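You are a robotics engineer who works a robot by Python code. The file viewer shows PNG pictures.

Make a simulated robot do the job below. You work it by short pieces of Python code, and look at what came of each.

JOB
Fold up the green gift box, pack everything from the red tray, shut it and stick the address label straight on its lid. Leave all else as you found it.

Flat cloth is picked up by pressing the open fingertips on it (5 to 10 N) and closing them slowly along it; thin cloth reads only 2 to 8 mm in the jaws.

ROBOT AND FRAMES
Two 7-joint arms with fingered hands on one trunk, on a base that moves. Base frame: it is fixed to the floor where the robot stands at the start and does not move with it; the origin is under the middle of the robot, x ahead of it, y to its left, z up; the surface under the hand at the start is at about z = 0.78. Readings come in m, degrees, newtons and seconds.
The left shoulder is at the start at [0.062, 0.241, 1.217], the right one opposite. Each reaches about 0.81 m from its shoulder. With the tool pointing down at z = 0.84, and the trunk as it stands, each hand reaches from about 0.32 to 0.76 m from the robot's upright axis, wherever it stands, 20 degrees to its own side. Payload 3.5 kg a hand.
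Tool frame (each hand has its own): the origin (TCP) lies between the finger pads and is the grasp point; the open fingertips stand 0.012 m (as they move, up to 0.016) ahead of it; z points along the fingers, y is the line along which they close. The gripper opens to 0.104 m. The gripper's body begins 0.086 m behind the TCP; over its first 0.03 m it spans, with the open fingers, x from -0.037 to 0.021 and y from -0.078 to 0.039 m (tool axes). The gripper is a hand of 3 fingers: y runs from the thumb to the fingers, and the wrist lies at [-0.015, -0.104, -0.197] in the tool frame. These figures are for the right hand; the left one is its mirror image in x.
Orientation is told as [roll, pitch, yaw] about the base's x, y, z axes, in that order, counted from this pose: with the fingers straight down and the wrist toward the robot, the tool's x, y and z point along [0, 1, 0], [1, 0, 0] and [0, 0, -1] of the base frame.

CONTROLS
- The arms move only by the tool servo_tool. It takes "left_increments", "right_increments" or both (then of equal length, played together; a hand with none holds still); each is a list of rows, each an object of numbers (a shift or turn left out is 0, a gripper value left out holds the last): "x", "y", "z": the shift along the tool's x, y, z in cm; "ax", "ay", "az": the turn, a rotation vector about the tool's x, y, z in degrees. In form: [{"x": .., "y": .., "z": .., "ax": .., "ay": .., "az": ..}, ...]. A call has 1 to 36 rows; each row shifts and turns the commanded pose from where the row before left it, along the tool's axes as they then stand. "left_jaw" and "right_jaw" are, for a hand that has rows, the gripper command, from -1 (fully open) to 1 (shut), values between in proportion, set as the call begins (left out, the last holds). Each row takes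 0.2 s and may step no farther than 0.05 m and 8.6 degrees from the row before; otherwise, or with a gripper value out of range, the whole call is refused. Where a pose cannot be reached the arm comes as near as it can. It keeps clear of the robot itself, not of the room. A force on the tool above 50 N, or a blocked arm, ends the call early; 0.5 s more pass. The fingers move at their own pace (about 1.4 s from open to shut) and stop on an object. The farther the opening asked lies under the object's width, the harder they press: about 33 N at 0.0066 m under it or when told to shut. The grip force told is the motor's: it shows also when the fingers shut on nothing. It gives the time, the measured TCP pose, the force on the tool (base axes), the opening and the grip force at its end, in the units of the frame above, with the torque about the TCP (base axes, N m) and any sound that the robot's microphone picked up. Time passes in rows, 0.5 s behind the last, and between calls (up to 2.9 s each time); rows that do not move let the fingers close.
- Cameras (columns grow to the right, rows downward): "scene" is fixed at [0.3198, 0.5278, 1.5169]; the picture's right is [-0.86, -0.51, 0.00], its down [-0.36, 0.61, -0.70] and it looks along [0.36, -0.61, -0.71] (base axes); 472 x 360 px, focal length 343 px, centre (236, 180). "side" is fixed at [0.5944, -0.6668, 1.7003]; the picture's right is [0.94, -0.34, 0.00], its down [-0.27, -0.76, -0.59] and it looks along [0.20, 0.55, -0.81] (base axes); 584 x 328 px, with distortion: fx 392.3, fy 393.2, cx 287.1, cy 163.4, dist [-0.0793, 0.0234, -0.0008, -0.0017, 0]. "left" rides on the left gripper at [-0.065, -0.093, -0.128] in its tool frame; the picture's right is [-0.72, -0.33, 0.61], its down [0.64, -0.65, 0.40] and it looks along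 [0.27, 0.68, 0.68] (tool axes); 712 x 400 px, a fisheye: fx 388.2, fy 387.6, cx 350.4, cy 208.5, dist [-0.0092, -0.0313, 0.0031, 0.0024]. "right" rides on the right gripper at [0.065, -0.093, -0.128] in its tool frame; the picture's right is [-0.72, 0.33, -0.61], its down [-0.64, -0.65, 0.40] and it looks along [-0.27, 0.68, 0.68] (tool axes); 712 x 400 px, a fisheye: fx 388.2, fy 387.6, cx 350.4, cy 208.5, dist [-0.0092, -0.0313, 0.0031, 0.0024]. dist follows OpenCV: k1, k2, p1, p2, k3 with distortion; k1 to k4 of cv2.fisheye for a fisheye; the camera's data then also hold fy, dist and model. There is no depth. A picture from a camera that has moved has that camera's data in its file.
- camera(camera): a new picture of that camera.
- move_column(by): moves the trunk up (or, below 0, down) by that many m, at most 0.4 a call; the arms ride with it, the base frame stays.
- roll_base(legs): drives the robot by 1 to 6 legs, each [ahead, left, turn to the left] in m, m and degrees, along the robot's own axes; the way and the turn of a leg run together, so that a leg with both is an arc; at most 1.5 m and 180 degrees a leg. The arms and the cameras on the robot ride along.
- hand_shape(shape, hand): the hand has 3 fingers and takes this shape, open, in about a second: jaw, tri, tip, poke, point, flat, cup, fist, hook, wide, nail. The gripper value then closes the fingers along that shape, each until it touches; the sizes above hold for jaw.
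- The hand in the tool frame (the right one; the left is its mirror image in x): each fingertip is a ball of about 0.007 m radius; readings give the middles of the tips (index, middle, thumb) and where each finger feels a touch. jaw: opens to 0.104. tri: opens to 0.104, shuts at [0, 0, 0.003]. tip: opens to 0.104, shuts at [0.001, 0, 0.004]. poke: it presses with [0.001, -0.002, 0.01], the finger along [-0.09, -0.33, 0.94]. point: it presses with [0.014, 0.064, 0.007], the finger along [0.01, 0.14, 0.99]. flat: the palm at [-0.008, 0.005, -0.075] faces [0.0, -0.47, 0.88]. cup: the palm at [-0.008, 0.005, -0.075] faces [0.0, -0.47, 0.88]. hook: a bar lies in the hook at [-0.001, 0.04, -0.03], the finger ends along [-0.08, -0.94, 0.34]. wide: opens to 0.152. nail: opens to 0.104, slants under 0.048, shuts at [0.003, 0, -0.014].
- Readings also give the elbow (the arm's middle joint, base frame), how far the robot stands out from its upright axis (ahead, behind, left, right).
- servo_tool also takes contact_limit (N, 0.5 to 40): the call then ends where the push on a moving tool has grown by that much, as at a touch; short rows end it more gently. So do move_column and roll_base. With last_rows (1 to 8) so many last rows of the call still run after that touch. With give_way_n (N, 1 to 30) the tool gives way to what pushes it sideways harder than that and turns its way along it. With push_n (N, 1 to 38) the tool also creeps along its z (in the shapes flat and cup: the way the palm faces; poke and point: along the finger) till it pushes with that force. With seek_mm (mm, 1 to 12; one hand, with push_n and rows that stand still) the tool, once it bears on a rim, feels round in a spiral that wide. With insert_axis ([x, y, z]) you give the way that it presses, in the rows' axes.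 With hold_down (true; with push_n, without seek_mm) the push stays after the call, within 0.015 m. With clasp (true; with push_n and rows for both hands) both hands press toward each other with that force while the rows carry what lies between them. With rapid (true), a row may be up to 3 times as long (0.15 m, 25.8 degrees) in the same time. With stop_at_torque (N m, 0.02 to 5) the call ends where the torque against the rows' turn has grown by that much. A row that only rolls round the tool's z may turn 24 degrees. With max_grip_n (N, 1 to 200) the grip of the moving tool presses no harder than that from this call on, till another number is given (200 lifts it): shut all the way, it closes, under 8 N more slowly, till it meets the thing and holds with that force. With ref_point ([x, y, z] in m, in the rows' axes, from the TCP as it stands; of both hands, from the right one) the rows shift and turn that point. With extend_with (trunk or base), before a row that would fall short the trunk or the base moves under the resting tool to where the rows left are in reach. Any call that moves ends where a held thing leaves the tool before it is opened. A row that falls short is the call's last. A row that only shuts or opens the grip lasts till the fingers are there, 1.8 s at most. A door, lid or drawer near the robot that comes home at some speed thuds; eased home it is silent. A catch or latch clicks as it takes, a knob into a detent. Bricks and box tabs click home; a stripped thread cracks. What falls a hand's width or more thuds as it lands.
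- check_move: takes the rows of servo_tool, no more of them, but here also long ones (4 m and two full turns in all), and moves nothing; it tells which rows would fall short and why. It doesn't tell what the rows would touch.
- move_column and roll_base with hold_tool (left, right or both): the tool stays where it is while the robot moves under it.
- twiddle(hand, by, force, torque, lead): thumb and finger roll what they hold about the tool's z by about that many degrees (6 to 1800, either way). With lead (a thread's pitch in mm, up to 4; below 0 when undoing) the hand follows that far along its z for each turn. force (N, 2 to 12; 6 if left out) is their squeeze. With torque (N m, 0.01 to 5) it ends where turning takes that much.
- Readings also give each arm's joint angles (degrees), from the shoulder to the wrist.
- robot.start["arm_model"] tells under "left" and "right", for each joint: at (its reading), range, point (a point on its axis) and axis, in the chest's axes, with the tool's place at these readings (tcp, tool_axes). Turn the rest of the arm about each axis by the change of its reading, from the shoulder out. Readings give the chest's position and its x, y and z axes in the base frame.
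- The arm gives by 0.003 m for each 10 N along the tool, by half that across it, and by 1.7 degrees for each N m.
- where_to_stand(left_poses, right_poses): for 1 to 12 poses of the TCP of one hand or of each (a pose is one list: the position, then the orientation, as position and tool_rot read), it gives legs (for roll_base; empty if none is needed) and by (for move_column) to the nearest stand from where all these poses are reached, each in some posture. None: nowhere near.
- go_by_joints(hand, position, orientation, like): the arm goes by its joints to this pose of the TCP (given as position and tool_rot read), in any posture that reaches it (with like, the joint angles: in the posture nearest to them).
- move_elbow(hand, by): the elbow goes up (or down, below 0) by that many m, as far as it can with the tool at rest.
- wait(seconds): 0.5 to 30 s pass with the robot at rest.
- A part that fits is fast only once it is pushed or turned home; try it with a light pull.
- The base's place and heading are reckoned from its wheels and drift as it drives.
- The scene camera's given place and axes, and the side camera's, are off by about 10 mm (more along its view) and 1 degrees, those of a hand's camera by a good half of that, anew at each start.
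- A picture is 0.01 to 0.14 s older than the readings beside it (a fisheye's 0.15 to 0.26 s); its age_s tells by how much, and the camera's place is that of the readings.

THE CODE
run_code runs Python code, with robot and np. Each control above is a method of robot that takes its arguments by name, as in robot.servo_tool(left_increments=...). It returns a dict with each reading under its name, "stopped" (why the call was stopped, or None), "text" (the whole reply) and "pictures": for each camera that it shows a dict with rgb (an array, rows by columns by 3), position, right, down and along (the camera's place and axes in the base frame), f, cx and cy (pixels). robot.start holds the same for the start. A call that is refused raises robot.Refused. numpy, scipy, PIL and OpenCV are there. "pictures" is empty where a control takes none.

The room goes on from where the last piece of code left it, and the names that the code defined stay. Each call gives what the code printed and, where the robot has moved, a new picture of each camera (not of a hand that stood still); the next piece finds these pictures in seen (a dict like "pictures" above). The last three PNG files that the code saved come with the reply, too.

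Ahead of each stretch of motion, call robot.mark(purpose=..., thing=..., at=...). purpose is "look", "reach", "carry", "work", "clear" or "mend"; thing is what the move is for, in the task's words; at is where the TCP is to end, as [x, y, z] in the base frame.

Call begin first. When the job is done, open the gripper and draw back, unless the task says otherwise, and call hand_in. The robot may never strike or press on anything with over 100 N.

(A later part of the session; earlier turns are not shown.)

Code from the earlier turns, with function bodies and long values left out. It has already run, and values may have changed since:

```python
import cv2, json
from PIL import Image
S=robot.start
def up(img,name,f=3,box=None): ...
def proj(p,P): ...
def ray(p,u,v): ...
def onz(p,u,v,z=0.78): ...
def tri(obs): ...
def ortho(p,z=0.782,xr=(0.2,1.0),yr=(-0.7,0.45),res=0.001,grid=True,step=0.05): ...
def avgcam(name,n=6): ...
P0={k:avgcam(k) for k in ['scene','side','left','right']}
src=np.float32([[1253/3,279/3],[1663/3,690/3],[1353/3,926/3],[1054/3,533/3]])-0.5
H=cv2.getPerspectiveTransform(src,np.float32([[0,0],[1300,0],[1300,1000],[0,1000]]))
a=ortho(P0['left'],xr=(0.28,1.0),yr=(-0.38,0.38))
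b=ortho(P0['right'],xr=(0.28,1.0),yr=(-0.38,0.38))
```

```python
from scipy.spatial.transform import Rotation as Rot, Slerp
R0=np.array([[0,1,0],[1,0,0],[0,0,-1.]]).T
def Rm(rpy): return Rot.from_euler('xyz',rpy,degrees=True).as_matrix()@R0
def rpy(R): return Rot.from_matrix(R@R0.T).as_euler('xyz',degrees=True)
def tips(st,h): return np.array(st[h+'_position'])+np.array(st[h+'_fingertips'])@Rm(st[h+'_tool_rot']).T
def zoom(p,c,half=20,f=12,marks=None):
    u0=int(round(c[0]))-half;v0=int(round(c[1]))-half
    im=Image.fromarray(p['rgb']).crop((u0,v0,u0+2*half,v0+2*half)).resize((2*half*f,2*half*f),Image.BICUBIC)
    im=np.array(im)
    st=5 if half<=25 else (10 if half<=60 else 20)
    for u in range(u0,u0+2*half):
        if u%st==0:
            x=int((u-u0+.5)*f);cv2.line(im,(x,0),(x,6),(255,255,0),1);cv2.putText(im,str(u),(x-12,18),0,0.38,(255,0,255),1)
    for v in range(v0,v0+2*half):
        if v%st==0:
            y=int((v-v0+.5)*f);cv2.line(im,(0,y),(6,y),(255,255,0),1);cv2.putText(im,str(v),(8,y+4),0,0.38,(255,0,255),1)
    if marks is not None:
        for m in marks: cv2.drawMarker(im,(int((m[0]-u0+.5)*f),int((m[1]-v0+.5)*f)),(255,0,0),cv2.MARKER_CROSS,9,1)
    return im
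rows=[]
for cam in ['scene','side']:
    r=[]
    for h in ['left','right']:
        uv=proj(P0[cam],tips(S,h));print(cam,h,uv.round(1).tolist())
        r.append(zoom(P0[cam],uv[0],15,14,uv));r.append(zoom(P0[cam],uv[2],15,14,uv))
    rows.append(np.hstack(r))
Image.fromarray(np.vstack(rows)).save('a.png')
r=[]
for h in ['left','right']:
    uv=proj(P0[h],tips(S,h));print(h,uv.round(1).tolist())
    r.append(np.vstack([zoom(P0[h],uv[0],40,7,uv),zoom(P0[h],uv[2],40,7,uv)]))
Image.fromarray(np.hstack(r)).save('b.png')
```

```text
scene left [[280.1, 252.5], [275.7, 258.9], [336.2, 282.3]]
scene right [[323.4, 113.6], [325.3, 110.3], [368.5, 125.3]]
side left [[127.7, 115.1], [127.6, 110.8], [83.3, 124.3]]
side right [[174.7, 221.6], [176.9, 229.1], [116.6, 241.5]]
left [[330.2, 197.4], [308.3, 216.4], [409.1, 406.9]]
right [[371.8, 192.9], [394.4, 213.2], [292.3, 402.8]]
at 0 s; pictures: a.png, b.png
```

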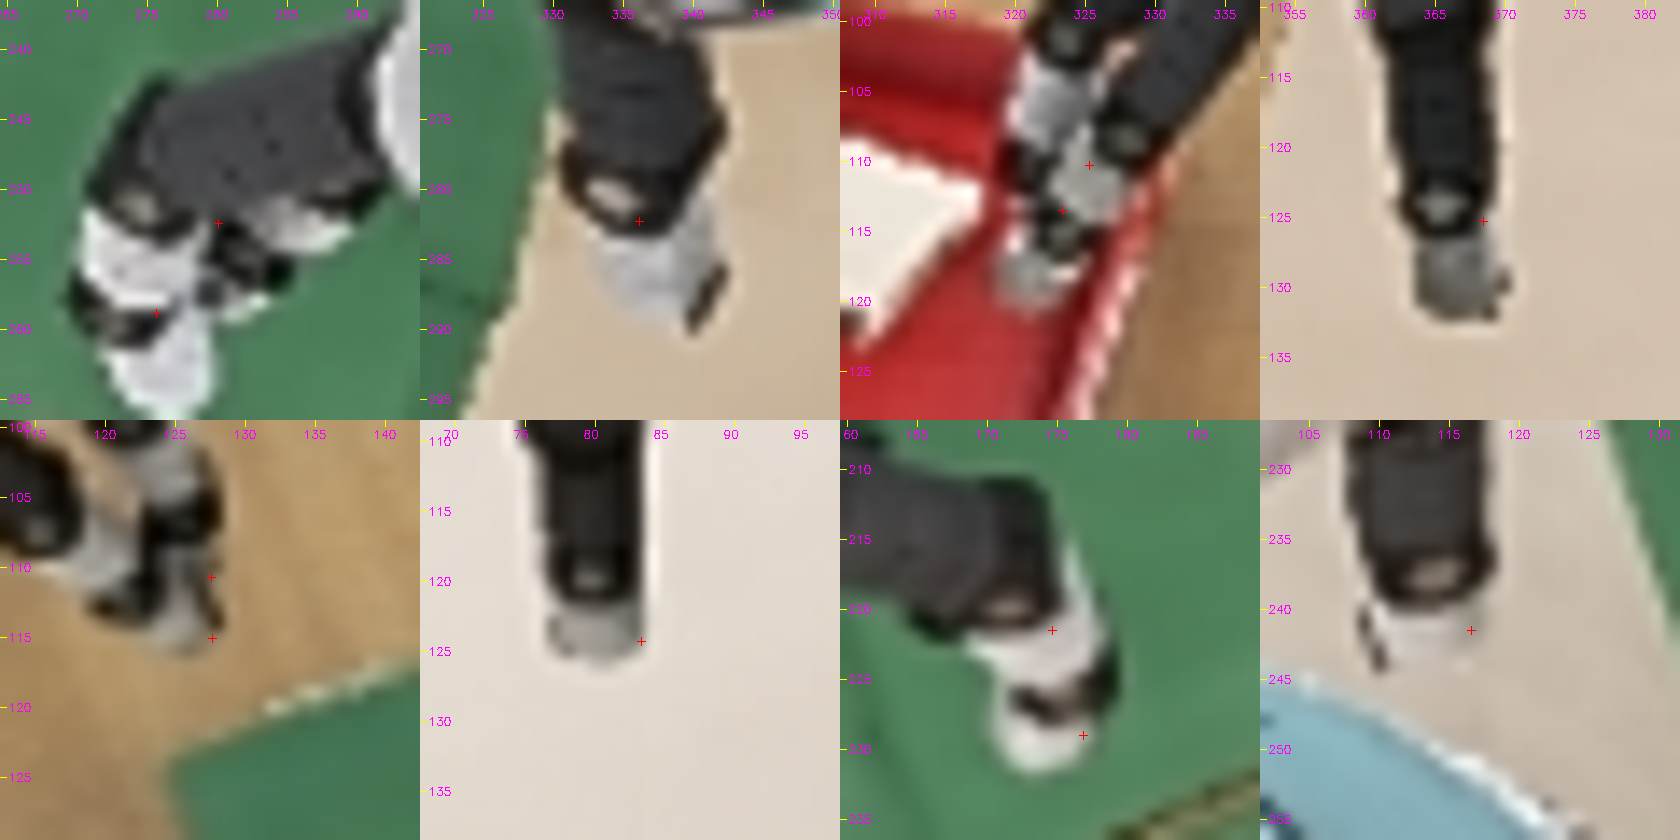

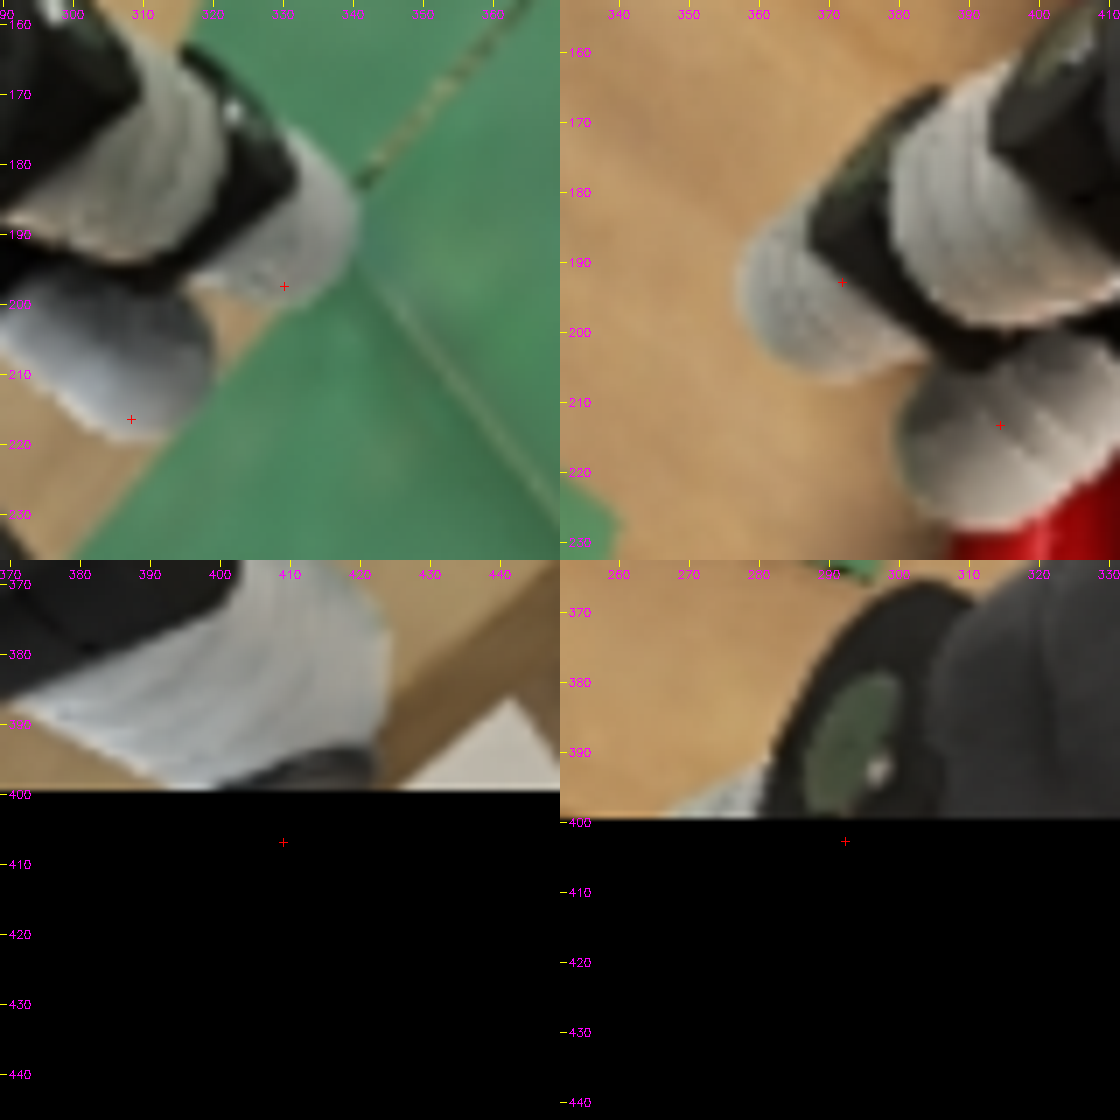

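```python
for n,c in zip('ab',['scene','side']):
    Image.fromarray(ortho(P0[c],xr=(0.3,1.0),yr=(-0.38,0.34),res=0.0005,grid=False)).save(n+'.png')
```

```text
at 0 s; pictures: a.png, b.png
```

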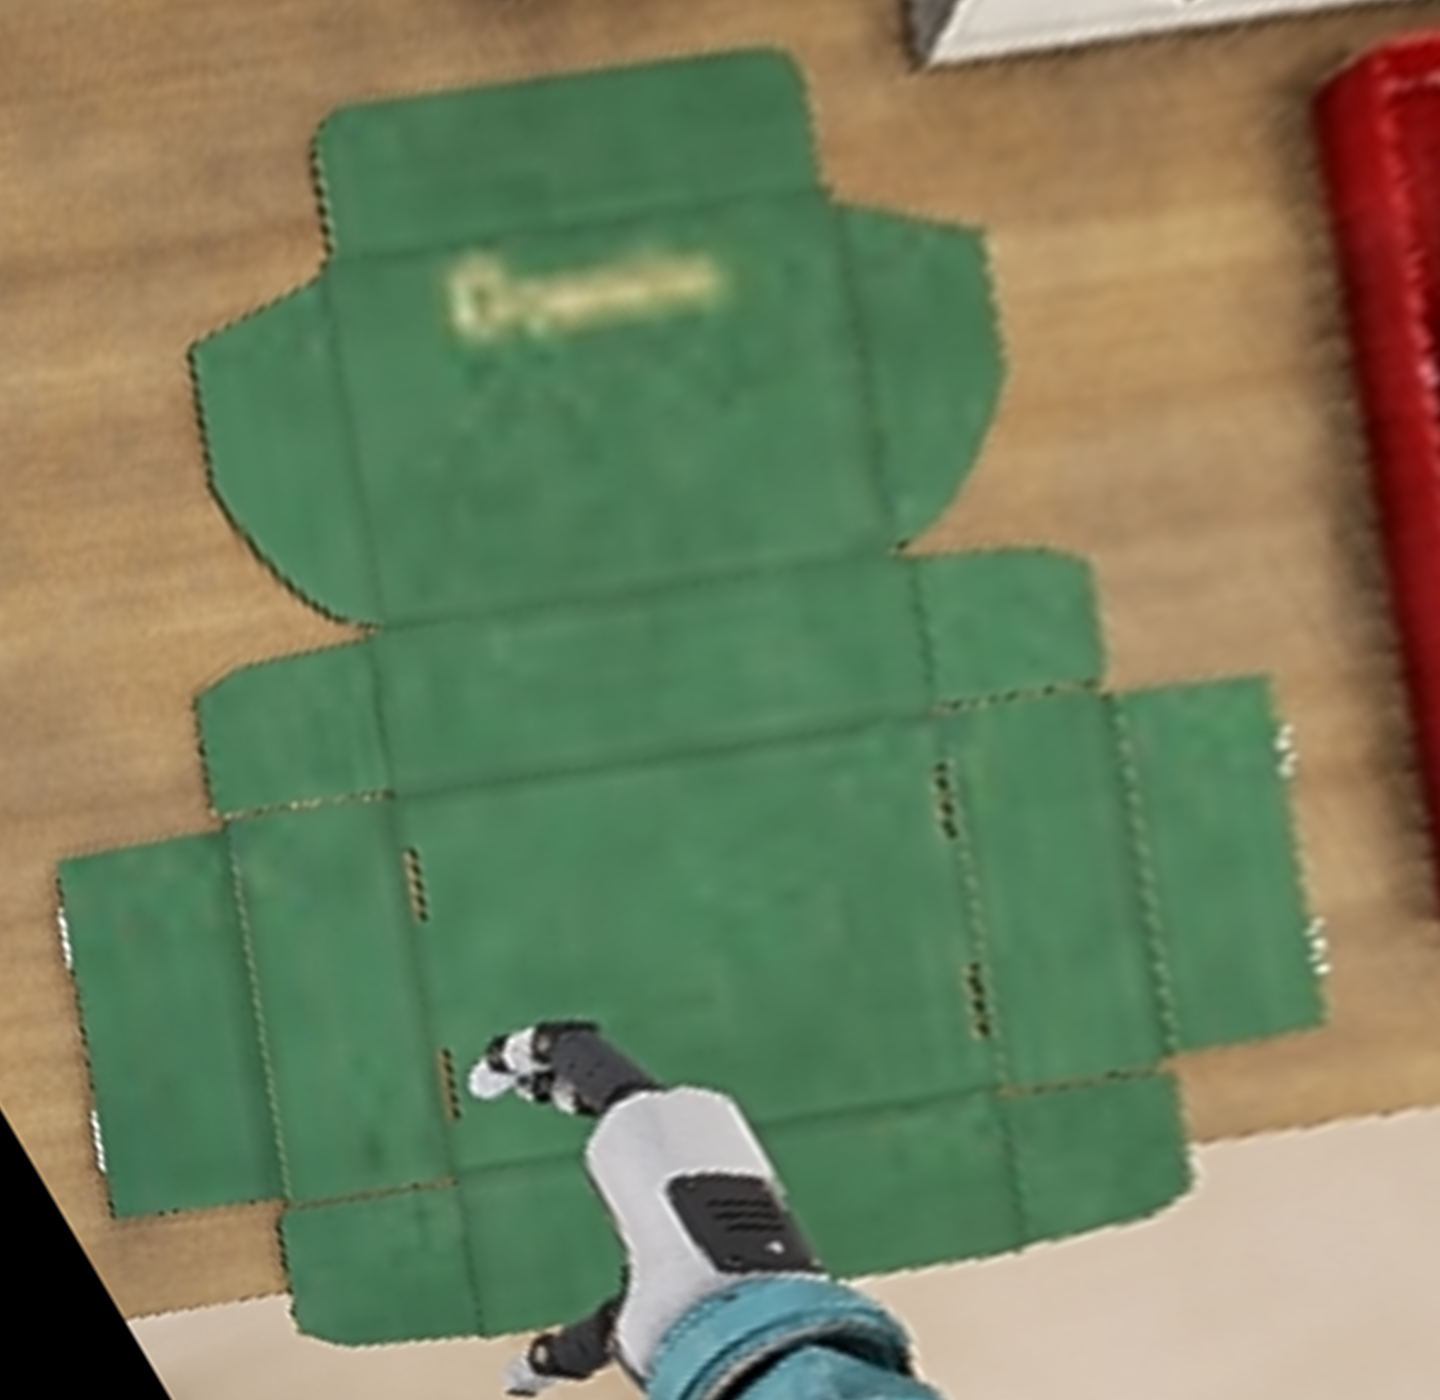

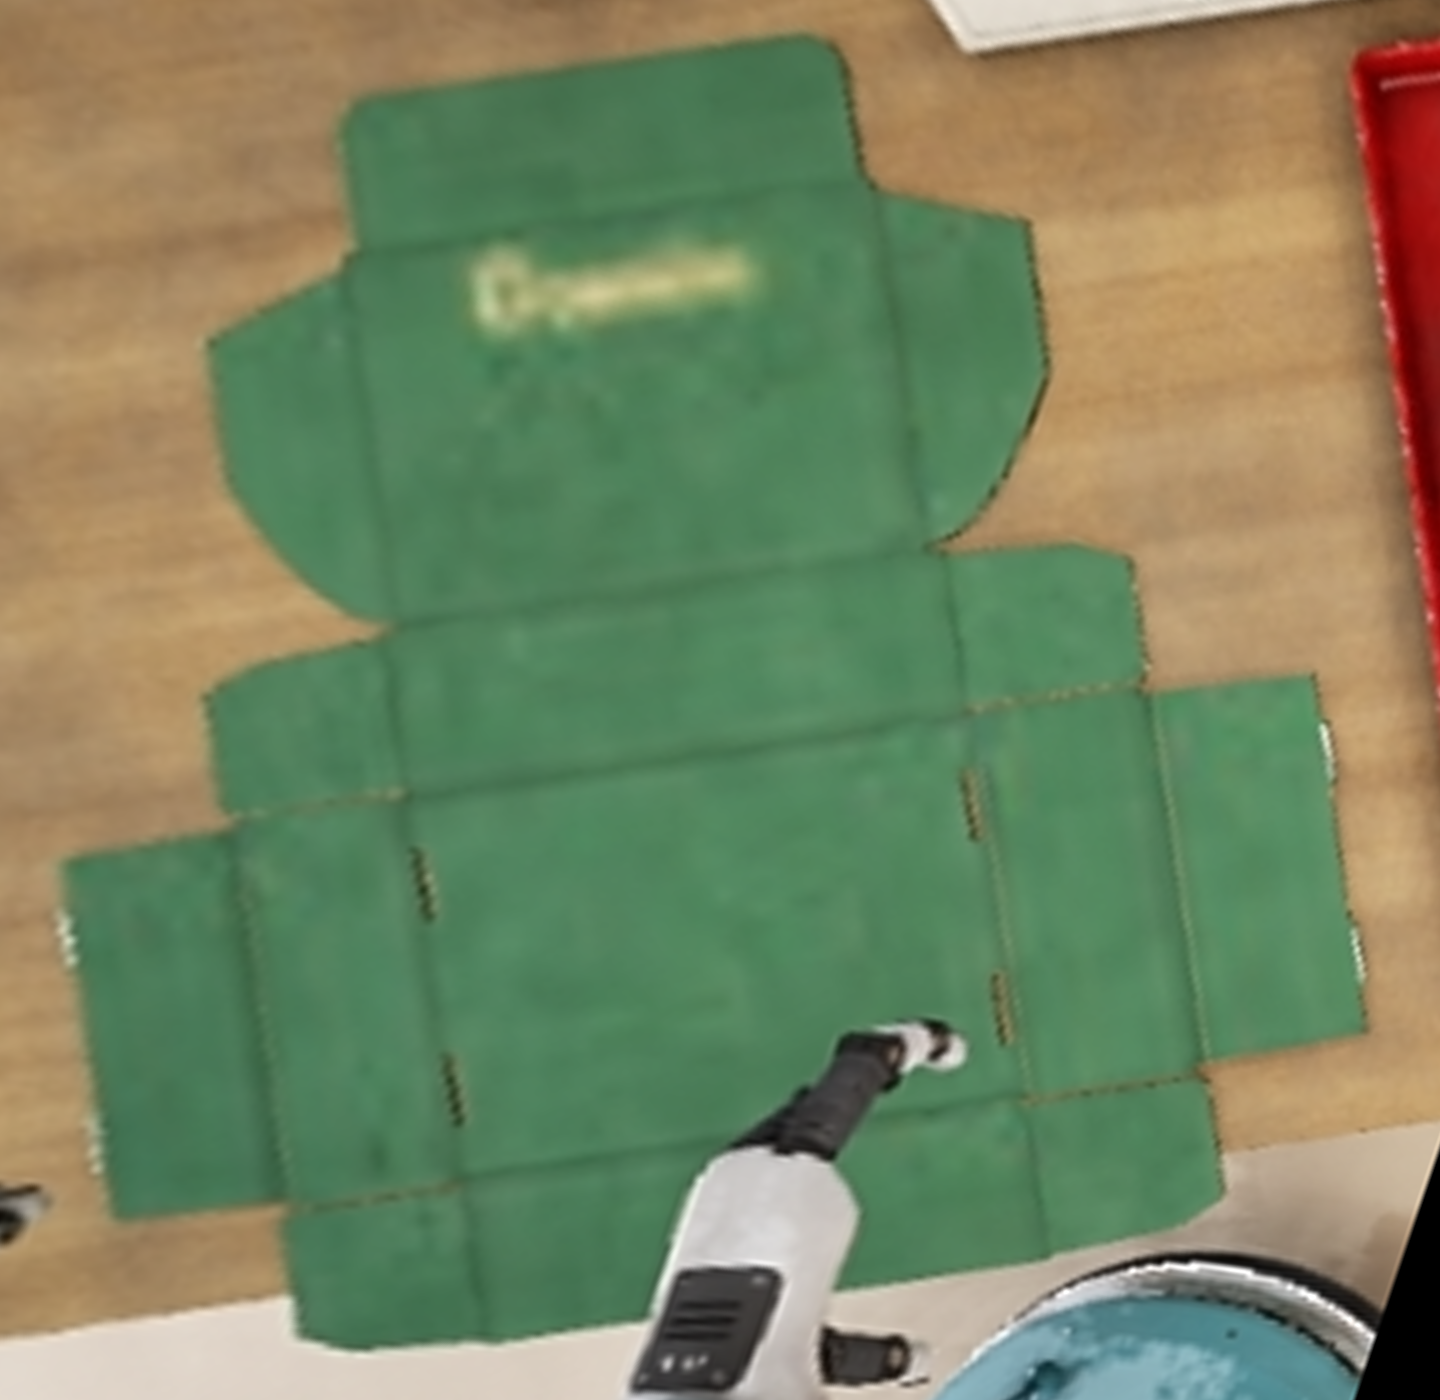

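```python
for n,c in zip('ab',['left','right']):
    Image.fromarray(ortho(P0[c],xr=(0.3,1.0),yr=(-0.38,0.34),res=0.0005,grid=False)).save(n+'.png')
```

```text
at 0 s; pictures: a.png, b.png
```

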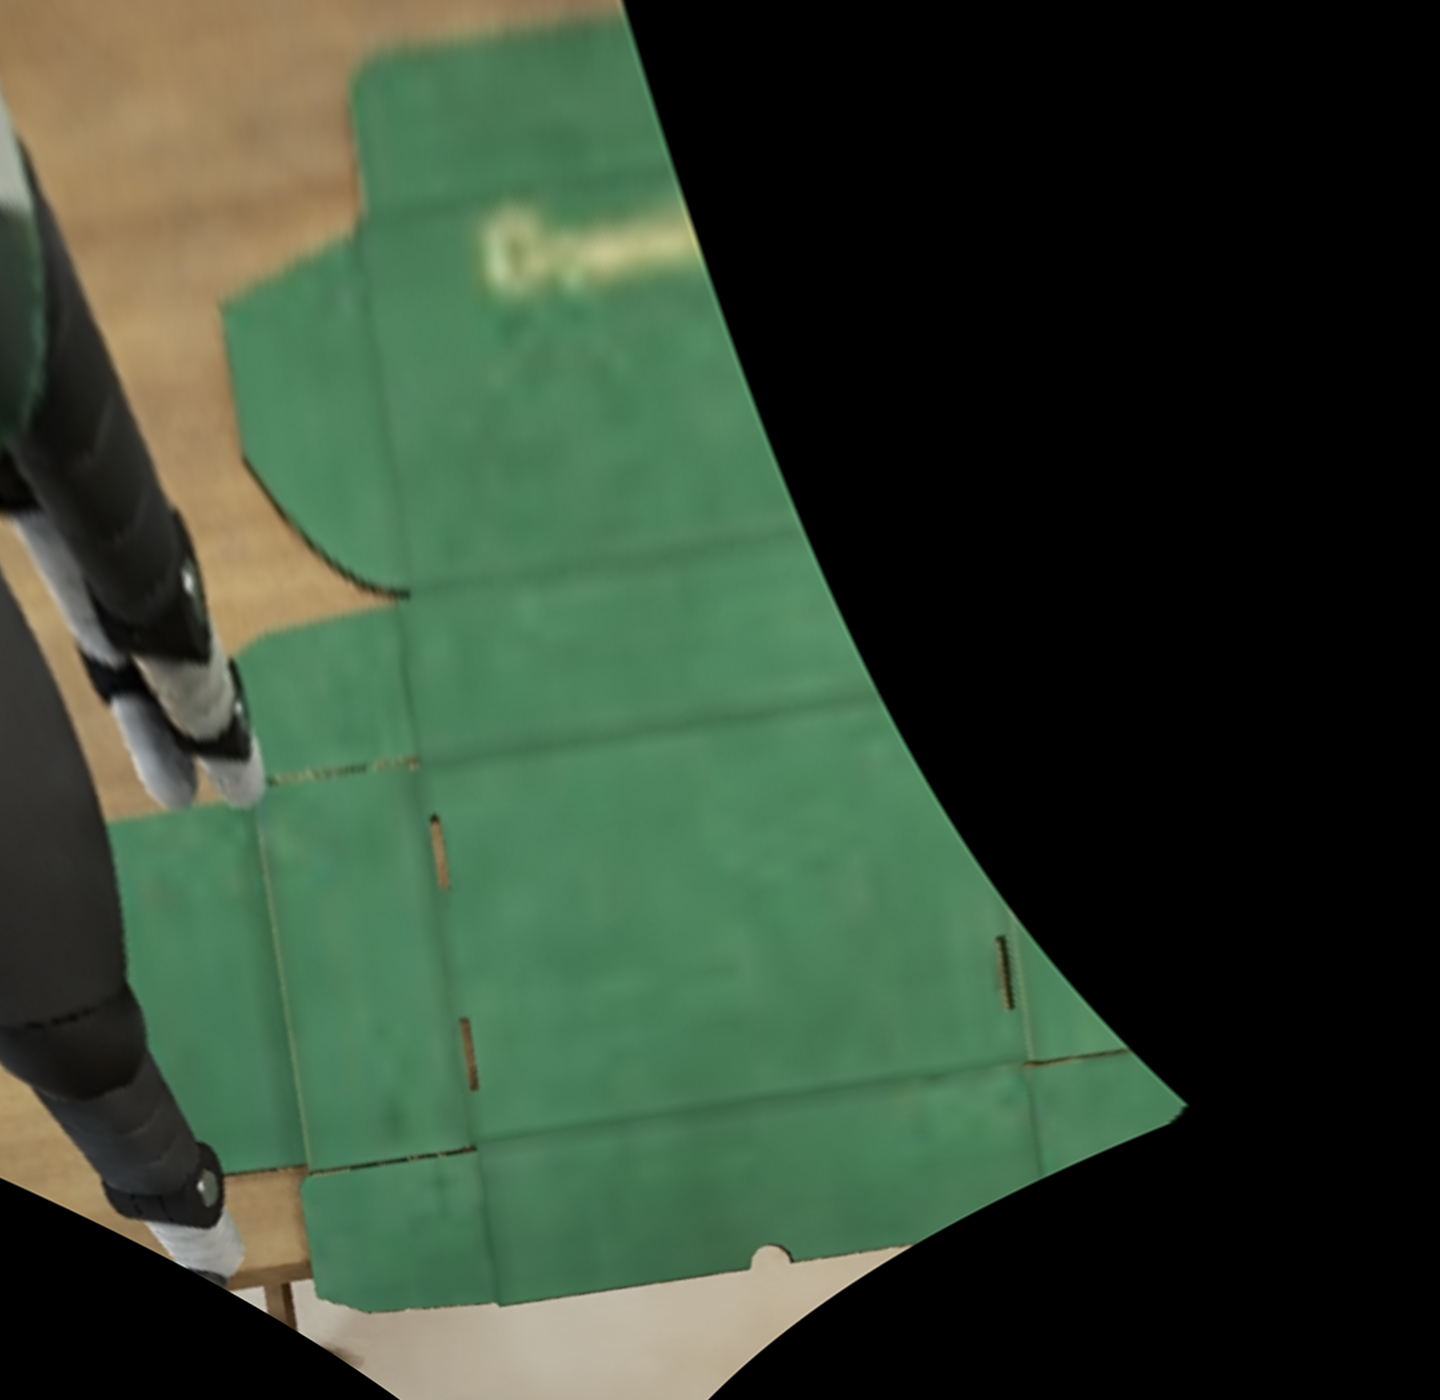

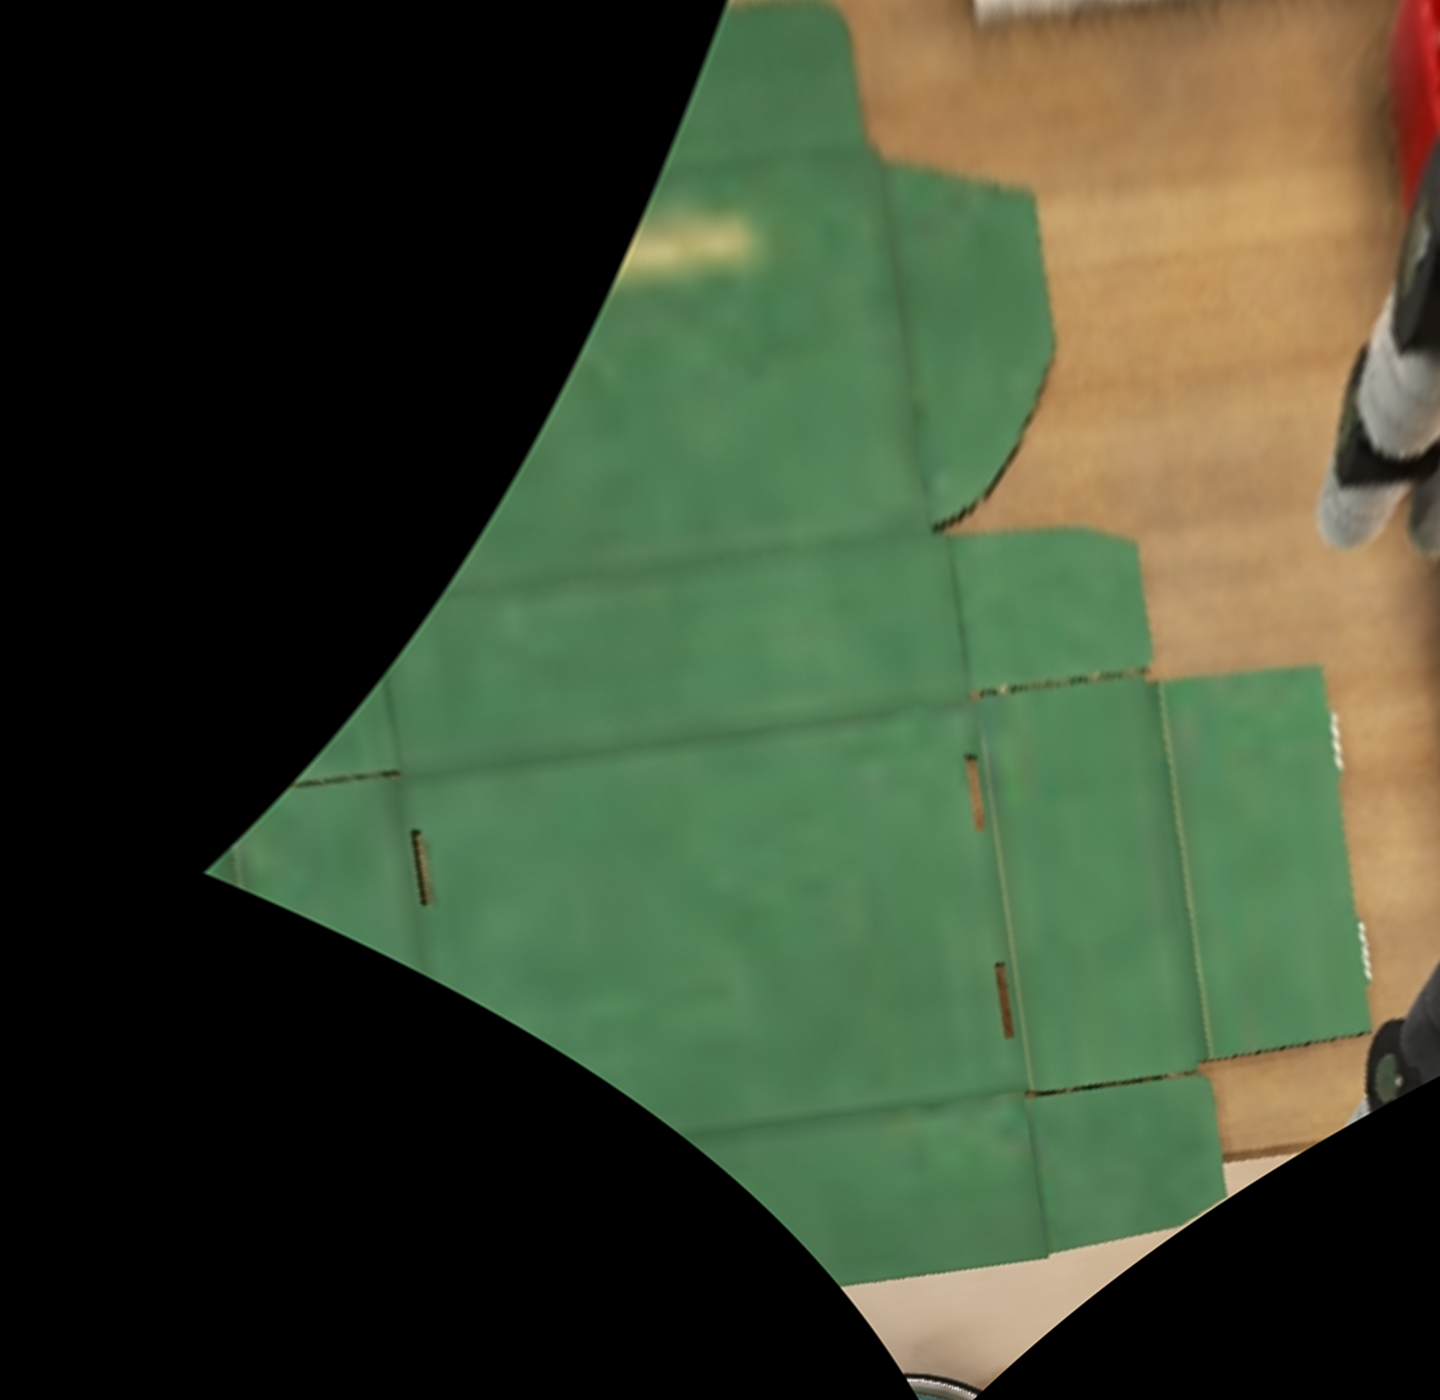

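```python
from scipy.optimize import least_squares
O={'scene':dict(SLb=(416,885),SLf=(451,1084),SRb=(945,801),SRf=(978,1000),ILb=(58,861),ILf=(112,1219),IRb=(1270,675),IRf=(1326,1022),DL=(190,349),DR=(985,232),CLb=(393,795),CLf=(456,1182),CRb=(935,710),CRf=(1002,1095),FR=(1023,1250),FL=(483,1337),ELb=(198,698),ERb=(1090,562),DL2=(210,485),DR2=(1006,368)),
'side':dict(SLb=(424,884),SLf=(454,1089),SRb=(973,805),SRf=(1002,1008),ILb=(62,860),ILf=(115,1221),IRb=(1314,674),IRf=(1366,1031),DL=(207,343),DR=(1029,221),CLb=(404,793),CLf=(461,1187),CRb=(969,711),CRf=(1026,1103),FR=(1050,1257),FL=(487,1343),ELb=(205,695),ERb=(1131,558),DR2=(1049,368)),
'left':dict(SLb=(440,852),SLf=(469,1054),SRf=(1005,973),DL=(220,304),DL2=(245,459),CLb=(418,763),CLf=(475,1150),CRf=(1026,1066),FL=(499,1305)),
'right':dict(SLb=(421,867),SRb=(976,793),SRf=(1004,1000),IRb=(1322,666),IRf=(1370,1033),DR=(1034,190),DR2=(1055,350),CLb=(400,773),CRb=(973,695),CRf=(1026,1095),FR=(1048,1257),ERb=(1137,543))}
obs=[]
for c,d in O.items():
    for n,(cc,r) in d.items(): obs.append((c,n,proj(P0[c],[1-r*.0005,0.34-cc*.0005,0.782])[0],0.6 if c in('scene','side') else 1.0))
flat=sorted({o[1] for o in obs})
ex={'scene':(3,dict(kTL=(333,195),kTR=(538,58),kBR=(652,262),kBL=(503,437),lFR=(286,421),lNR=(393,426),lNL=(371,478),lFL=(255,468))),
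'side':(3,dict(kTL=(1253,279),kTR=(1663,690),kBR=(1353,926),kBL=(1054,533),lFL=(1071,286),lFR=(1131,325),lNR=(1057,388),lNL=(999,350))),
'right':(2.5,dict(kBL=(836,108),kTR=(1430,205)))}
for c,(s,d) in ex.items():
    for n,uv in d.items(): obs.append((c,n,np.array(uv)/s-0.5,0.8))
names=sorted({o[1] for o in obs})
X0={n:tri([(P0[c],*uv) for c,m,uv,w in obs if m==n])[0] for n in names}
TL,TR=tips(S,'left'),tips(S,'right')
fix=[('scene',TL[1],(276,263.2),.8),('scene',TL[2],(338,286.5),1.2),('scene',TR[0],(321.3,118),.8),('scene',TR[2],(366.3,129.5),.8),
('side',TL[0],(125.5,114),.8),('side',TL[2],(80.5,123.8),.8),('side',TR[1],(173.5,228.5),.8),('side',TR[2],(113.3,241),.8),
('left',TL[0],(327,187),2),('left',TL[1],(306.5,206),2),('right',TR[0],(370.5,193.5),2),('right',TR[1],(393,214.5),2)]
cams=['scene','side','left','right']
def corr(p,c):
    # c: shift (camera axes), rotvec (camera axes)
    q=dict(p);A=np.stack([p['right'],p['down'],p['along']],1)
    q['position']=p['position']+A@c[:3];B=A@Rot.from_rotvec(c[3:]).as_matrix()
    q['right'],q['down'],q['along']=B.T;return q
def res(v):
    C={c:corr(P0[c],v[6*i:6*i+6]) for i,c in enumerate(cams)};z=v[24]
    X={n:v[25+3*i:28+3*i] for i,n in enumerate(names)}
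    r=[(proj(C[c],X[n])[0]-uv)/w for c,n,uv,w in obs]+[(proj(C[c],P)[0]-uv)/w for c,P,uv,w in fix]
    for i,c in enumerate(cams):
        s=1 if i<2 else .6
        r.append(v[6*i:6*i+6]/(s*np.array([.007,.007,.012,.012,.012,.012])))
    r.append([(X[n][2]-z)/(0.0005 if n[0] in 'SC' else 0.003) for n in flat]);r.append([(z-0.782)/0.006])
    return np.concatenate(r)
v0=np.concatenate([np.zeros(24),[0.782]]+[X0[n] for n in names])
sol=least_squares(res,v0,x_scale=0.01);v=sol.x
print(sol.cost,len(sol.fun)-len(v),v[24])
CAL={c:v[6*i:6*i+6] for i,c in enumerate(cams)}
for c in cams: print(c,(CAL[c][:3]*1000).round(1),np.degrees(CAL[c][3:]).round(2))
X={n:v[25+3*i:28+3*i] for i,n in enumerate(names)}
for n in names: print(n,X[n].round(4))
cov=np.linalg.inv(sol.jac.T@sol.jac);i=names.index('SLb');print(np.sqrt(np.diag(cov))[[24,25+3*i,26+3*i]])
```

```text
16.254429778112314 116 0.783019320872918
scene [-4.2  3.4  0.1] [1.04 0.44 0.54]
side [ 1.7 -0.9 -0.6] [-0.12  0.3  -0.13]
left [  1.7   5.6 -11. ] [-0.04  0.08  0.03]
right [ 2.1 -0.3  9.2] [ 0.1  -0.21 -0.54]
CLb [0.6101 0.1303 0.783 ]
CLf [0.4143 0.1018 0.7831]
CRb [ 0.6516 -0.1493  0.783 ]
CRf [ 0.4562 -0.1774  0.783 ]
DL [0.8354 0.2294 0.7843]
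DL2 [0.7682 0.2191 0.7805]
DR [ 0.8959 -0.1782  0.7835]
DR2 [ 0.8235 -0.1882  0.7819]
ELb [0.659  0.2288 0.784 ]
ERb [ 0.7272 -0.2295  0.7827]
FL [0.3361 0.0896 0.7829]
FR [ 0.3774 -0.1889  0.7812]
ILb [0.5773 0.3004 0.7835]
ILf [0.3975 0.2754 0.7823]
IRb [ 0.6689 -0.321   0.7824]
IRf [ 0.4901 -0.3469  0.7815]
SLb [0.5647 0.1195 0.7831]
SLf [0.463  0.1046 0.7831]
SRb [ 0.6043 -0.1515  0.783 ]
SRf [ 0.5032 -0.1661  0.783 ]
kBL [ 0.9818 -0.148   0.7852]
kBR [ 1.0437 -0.5633  0.7868]
kTL [ 1.1311 -0.1277  1.0457]
kTR [ 1.1889 -0.5406  1.0454]
lFL [1.0989 0.0795 0.8572]
lFR [1.1307 0.0094 0.857 ]
lNL [0.9962 0.0286 0.8501]
lNR [ 1.0264 -0.0394  0.8565]
[0.00131714 0.00139342 0.00118144]
at 0 s; pictures: none, as the robot has not moved
```

```python
def C(p,name): return corr(p,CAL[name])
PC={c:C(P0[c],c) for c in cams}
BOX=dict(c=np.array([0.5331,-0.0236,0.0]),yaw=8.35)
def Rz(a): return Rot.from_euler('z',a,degrees=True).as_matrix()
def b2w(P,B=None):
    B=B or BOX;return np.asarray(P,float)@Rz(B['yaw']).T+B['c']
def w2b(P,B=None):
    B=B or BOX;return (np.asarray(P,float)-B['c'])@Rz(B['yaw'])
for n in names: print(n,w2b(X[n]).round(4))
def orthob(p,z=0.783,ur=(-0.25,0.48),vr=(-0.36,0.36),res=0.0005,step=0.02,B=None):
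    us=np.arange(ur[1],ur[0],-res);vs=np.arange(vr[1],vr[0],-res)
    V,U=np.meshgrid(vs,us)
    uv=proj(p,b2w(np.stack([U.ravel(),V.ravel(),np.full(U.size,z)],1),B)).astype(np.float32)
    im=cv2.remap(np.ascontiguousarray(p['rgb']),uv[:,0].reshape(U.shape),uv[:,1].reshape(U.shape),cv2.INTER_CUBIC)
    if step:
        for x in np.arange(np.ceil(ur[0]/step)*step,ur[1],step):
            r=int(round((ur[1]-x)/res));cv2.putText(im,'%d'%round(x*1000),(2,r+4),0,0.4,(255,255,0),1)
            for y in np.arange(np.ceil(vr[0]/step)*step,vr[1],step):
                c=int(round((vr[1]-y)/res));cv2.drawMarker(im,(c,r),(255,255,255),cv2.MARKER_CROSS,3,1)
        for y in np.arange(np.ceil(vr[0]/step)*step,vr[1],step):
            c=int(round((vr[1]-y)/res));cv2.putText(im,'%d'%round(y*1000),(c-15,12),0,0.35,(255,255,0),1)
    return im
Image.fromarray(orthob(PC['side'])).save('a.png')
Image.fromarray(np.hstack([orthob(PC[c],z=0.80,ur=(-0.15,0.45),vr=(-0.68,-0.32)) for c in ['scene','side']])).save('b.png')
Image.fromarray(np.hstack([zoom(PC['scene'],(102,158),36,11),zoom(PC['side'],(359,116),36,11)])).save('c.png')
```

```text
CLb [0.0986 0.1411 0.783 ]
CLf [-0.0994  0.1413  0.7831]
CRb [ 0.099  -0.1416  0.783 ]
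CRf [-0.0984 -0.141   0.783 ]
DL [0.3359 0.2064 0.7843]
DL2 [0.2679 0.206  0.7805]
DR [ 0.3365 -0.2057  0.7835]
DR2 [ 0.2634 -0.205   0.7819]
ELb [0.1612 0.2314 0.784 ]
ERb [ 0.1622 -0.232   0.7827]
FL [-0.1784  0.1406  0.7829]
FR [-0.178  -0.1409  0.7812]
ILb [0.0908 0.3141 0.7835]
ILf [-0.0907  0.3155  0.7823]
IRb [ 0.0912 -0.314   0.7824]
IRf [-0.0895 -0.3136  0.7815]
SLb [0.052  0.137  0.7831]
SLf [-0.0507  0.1371  0.7831]
SRb [ 0.0519 -0.1369  0.783 ]
SRf [-0.0503 -0.1366  0.783 ]
kBL [ 0.4259 -0.1882  0.7852]
kBR [ 0.4268 -0.6081  0.7868]
kTL [ 0.5766 -0.1898  1.0457]
kTR [ 0.5738 -0.6068  1.0454]
lFL [0.5748 0.0199 0.8572]
lFR [ 0.596  -0.0542  0.857 ]
lNL [ 0.4658 -0.0156  0.8501]
lNR [ 0.4858 -0.0873  0.8565]
at 0 s; pictures: a.png, b.png, c.png
```

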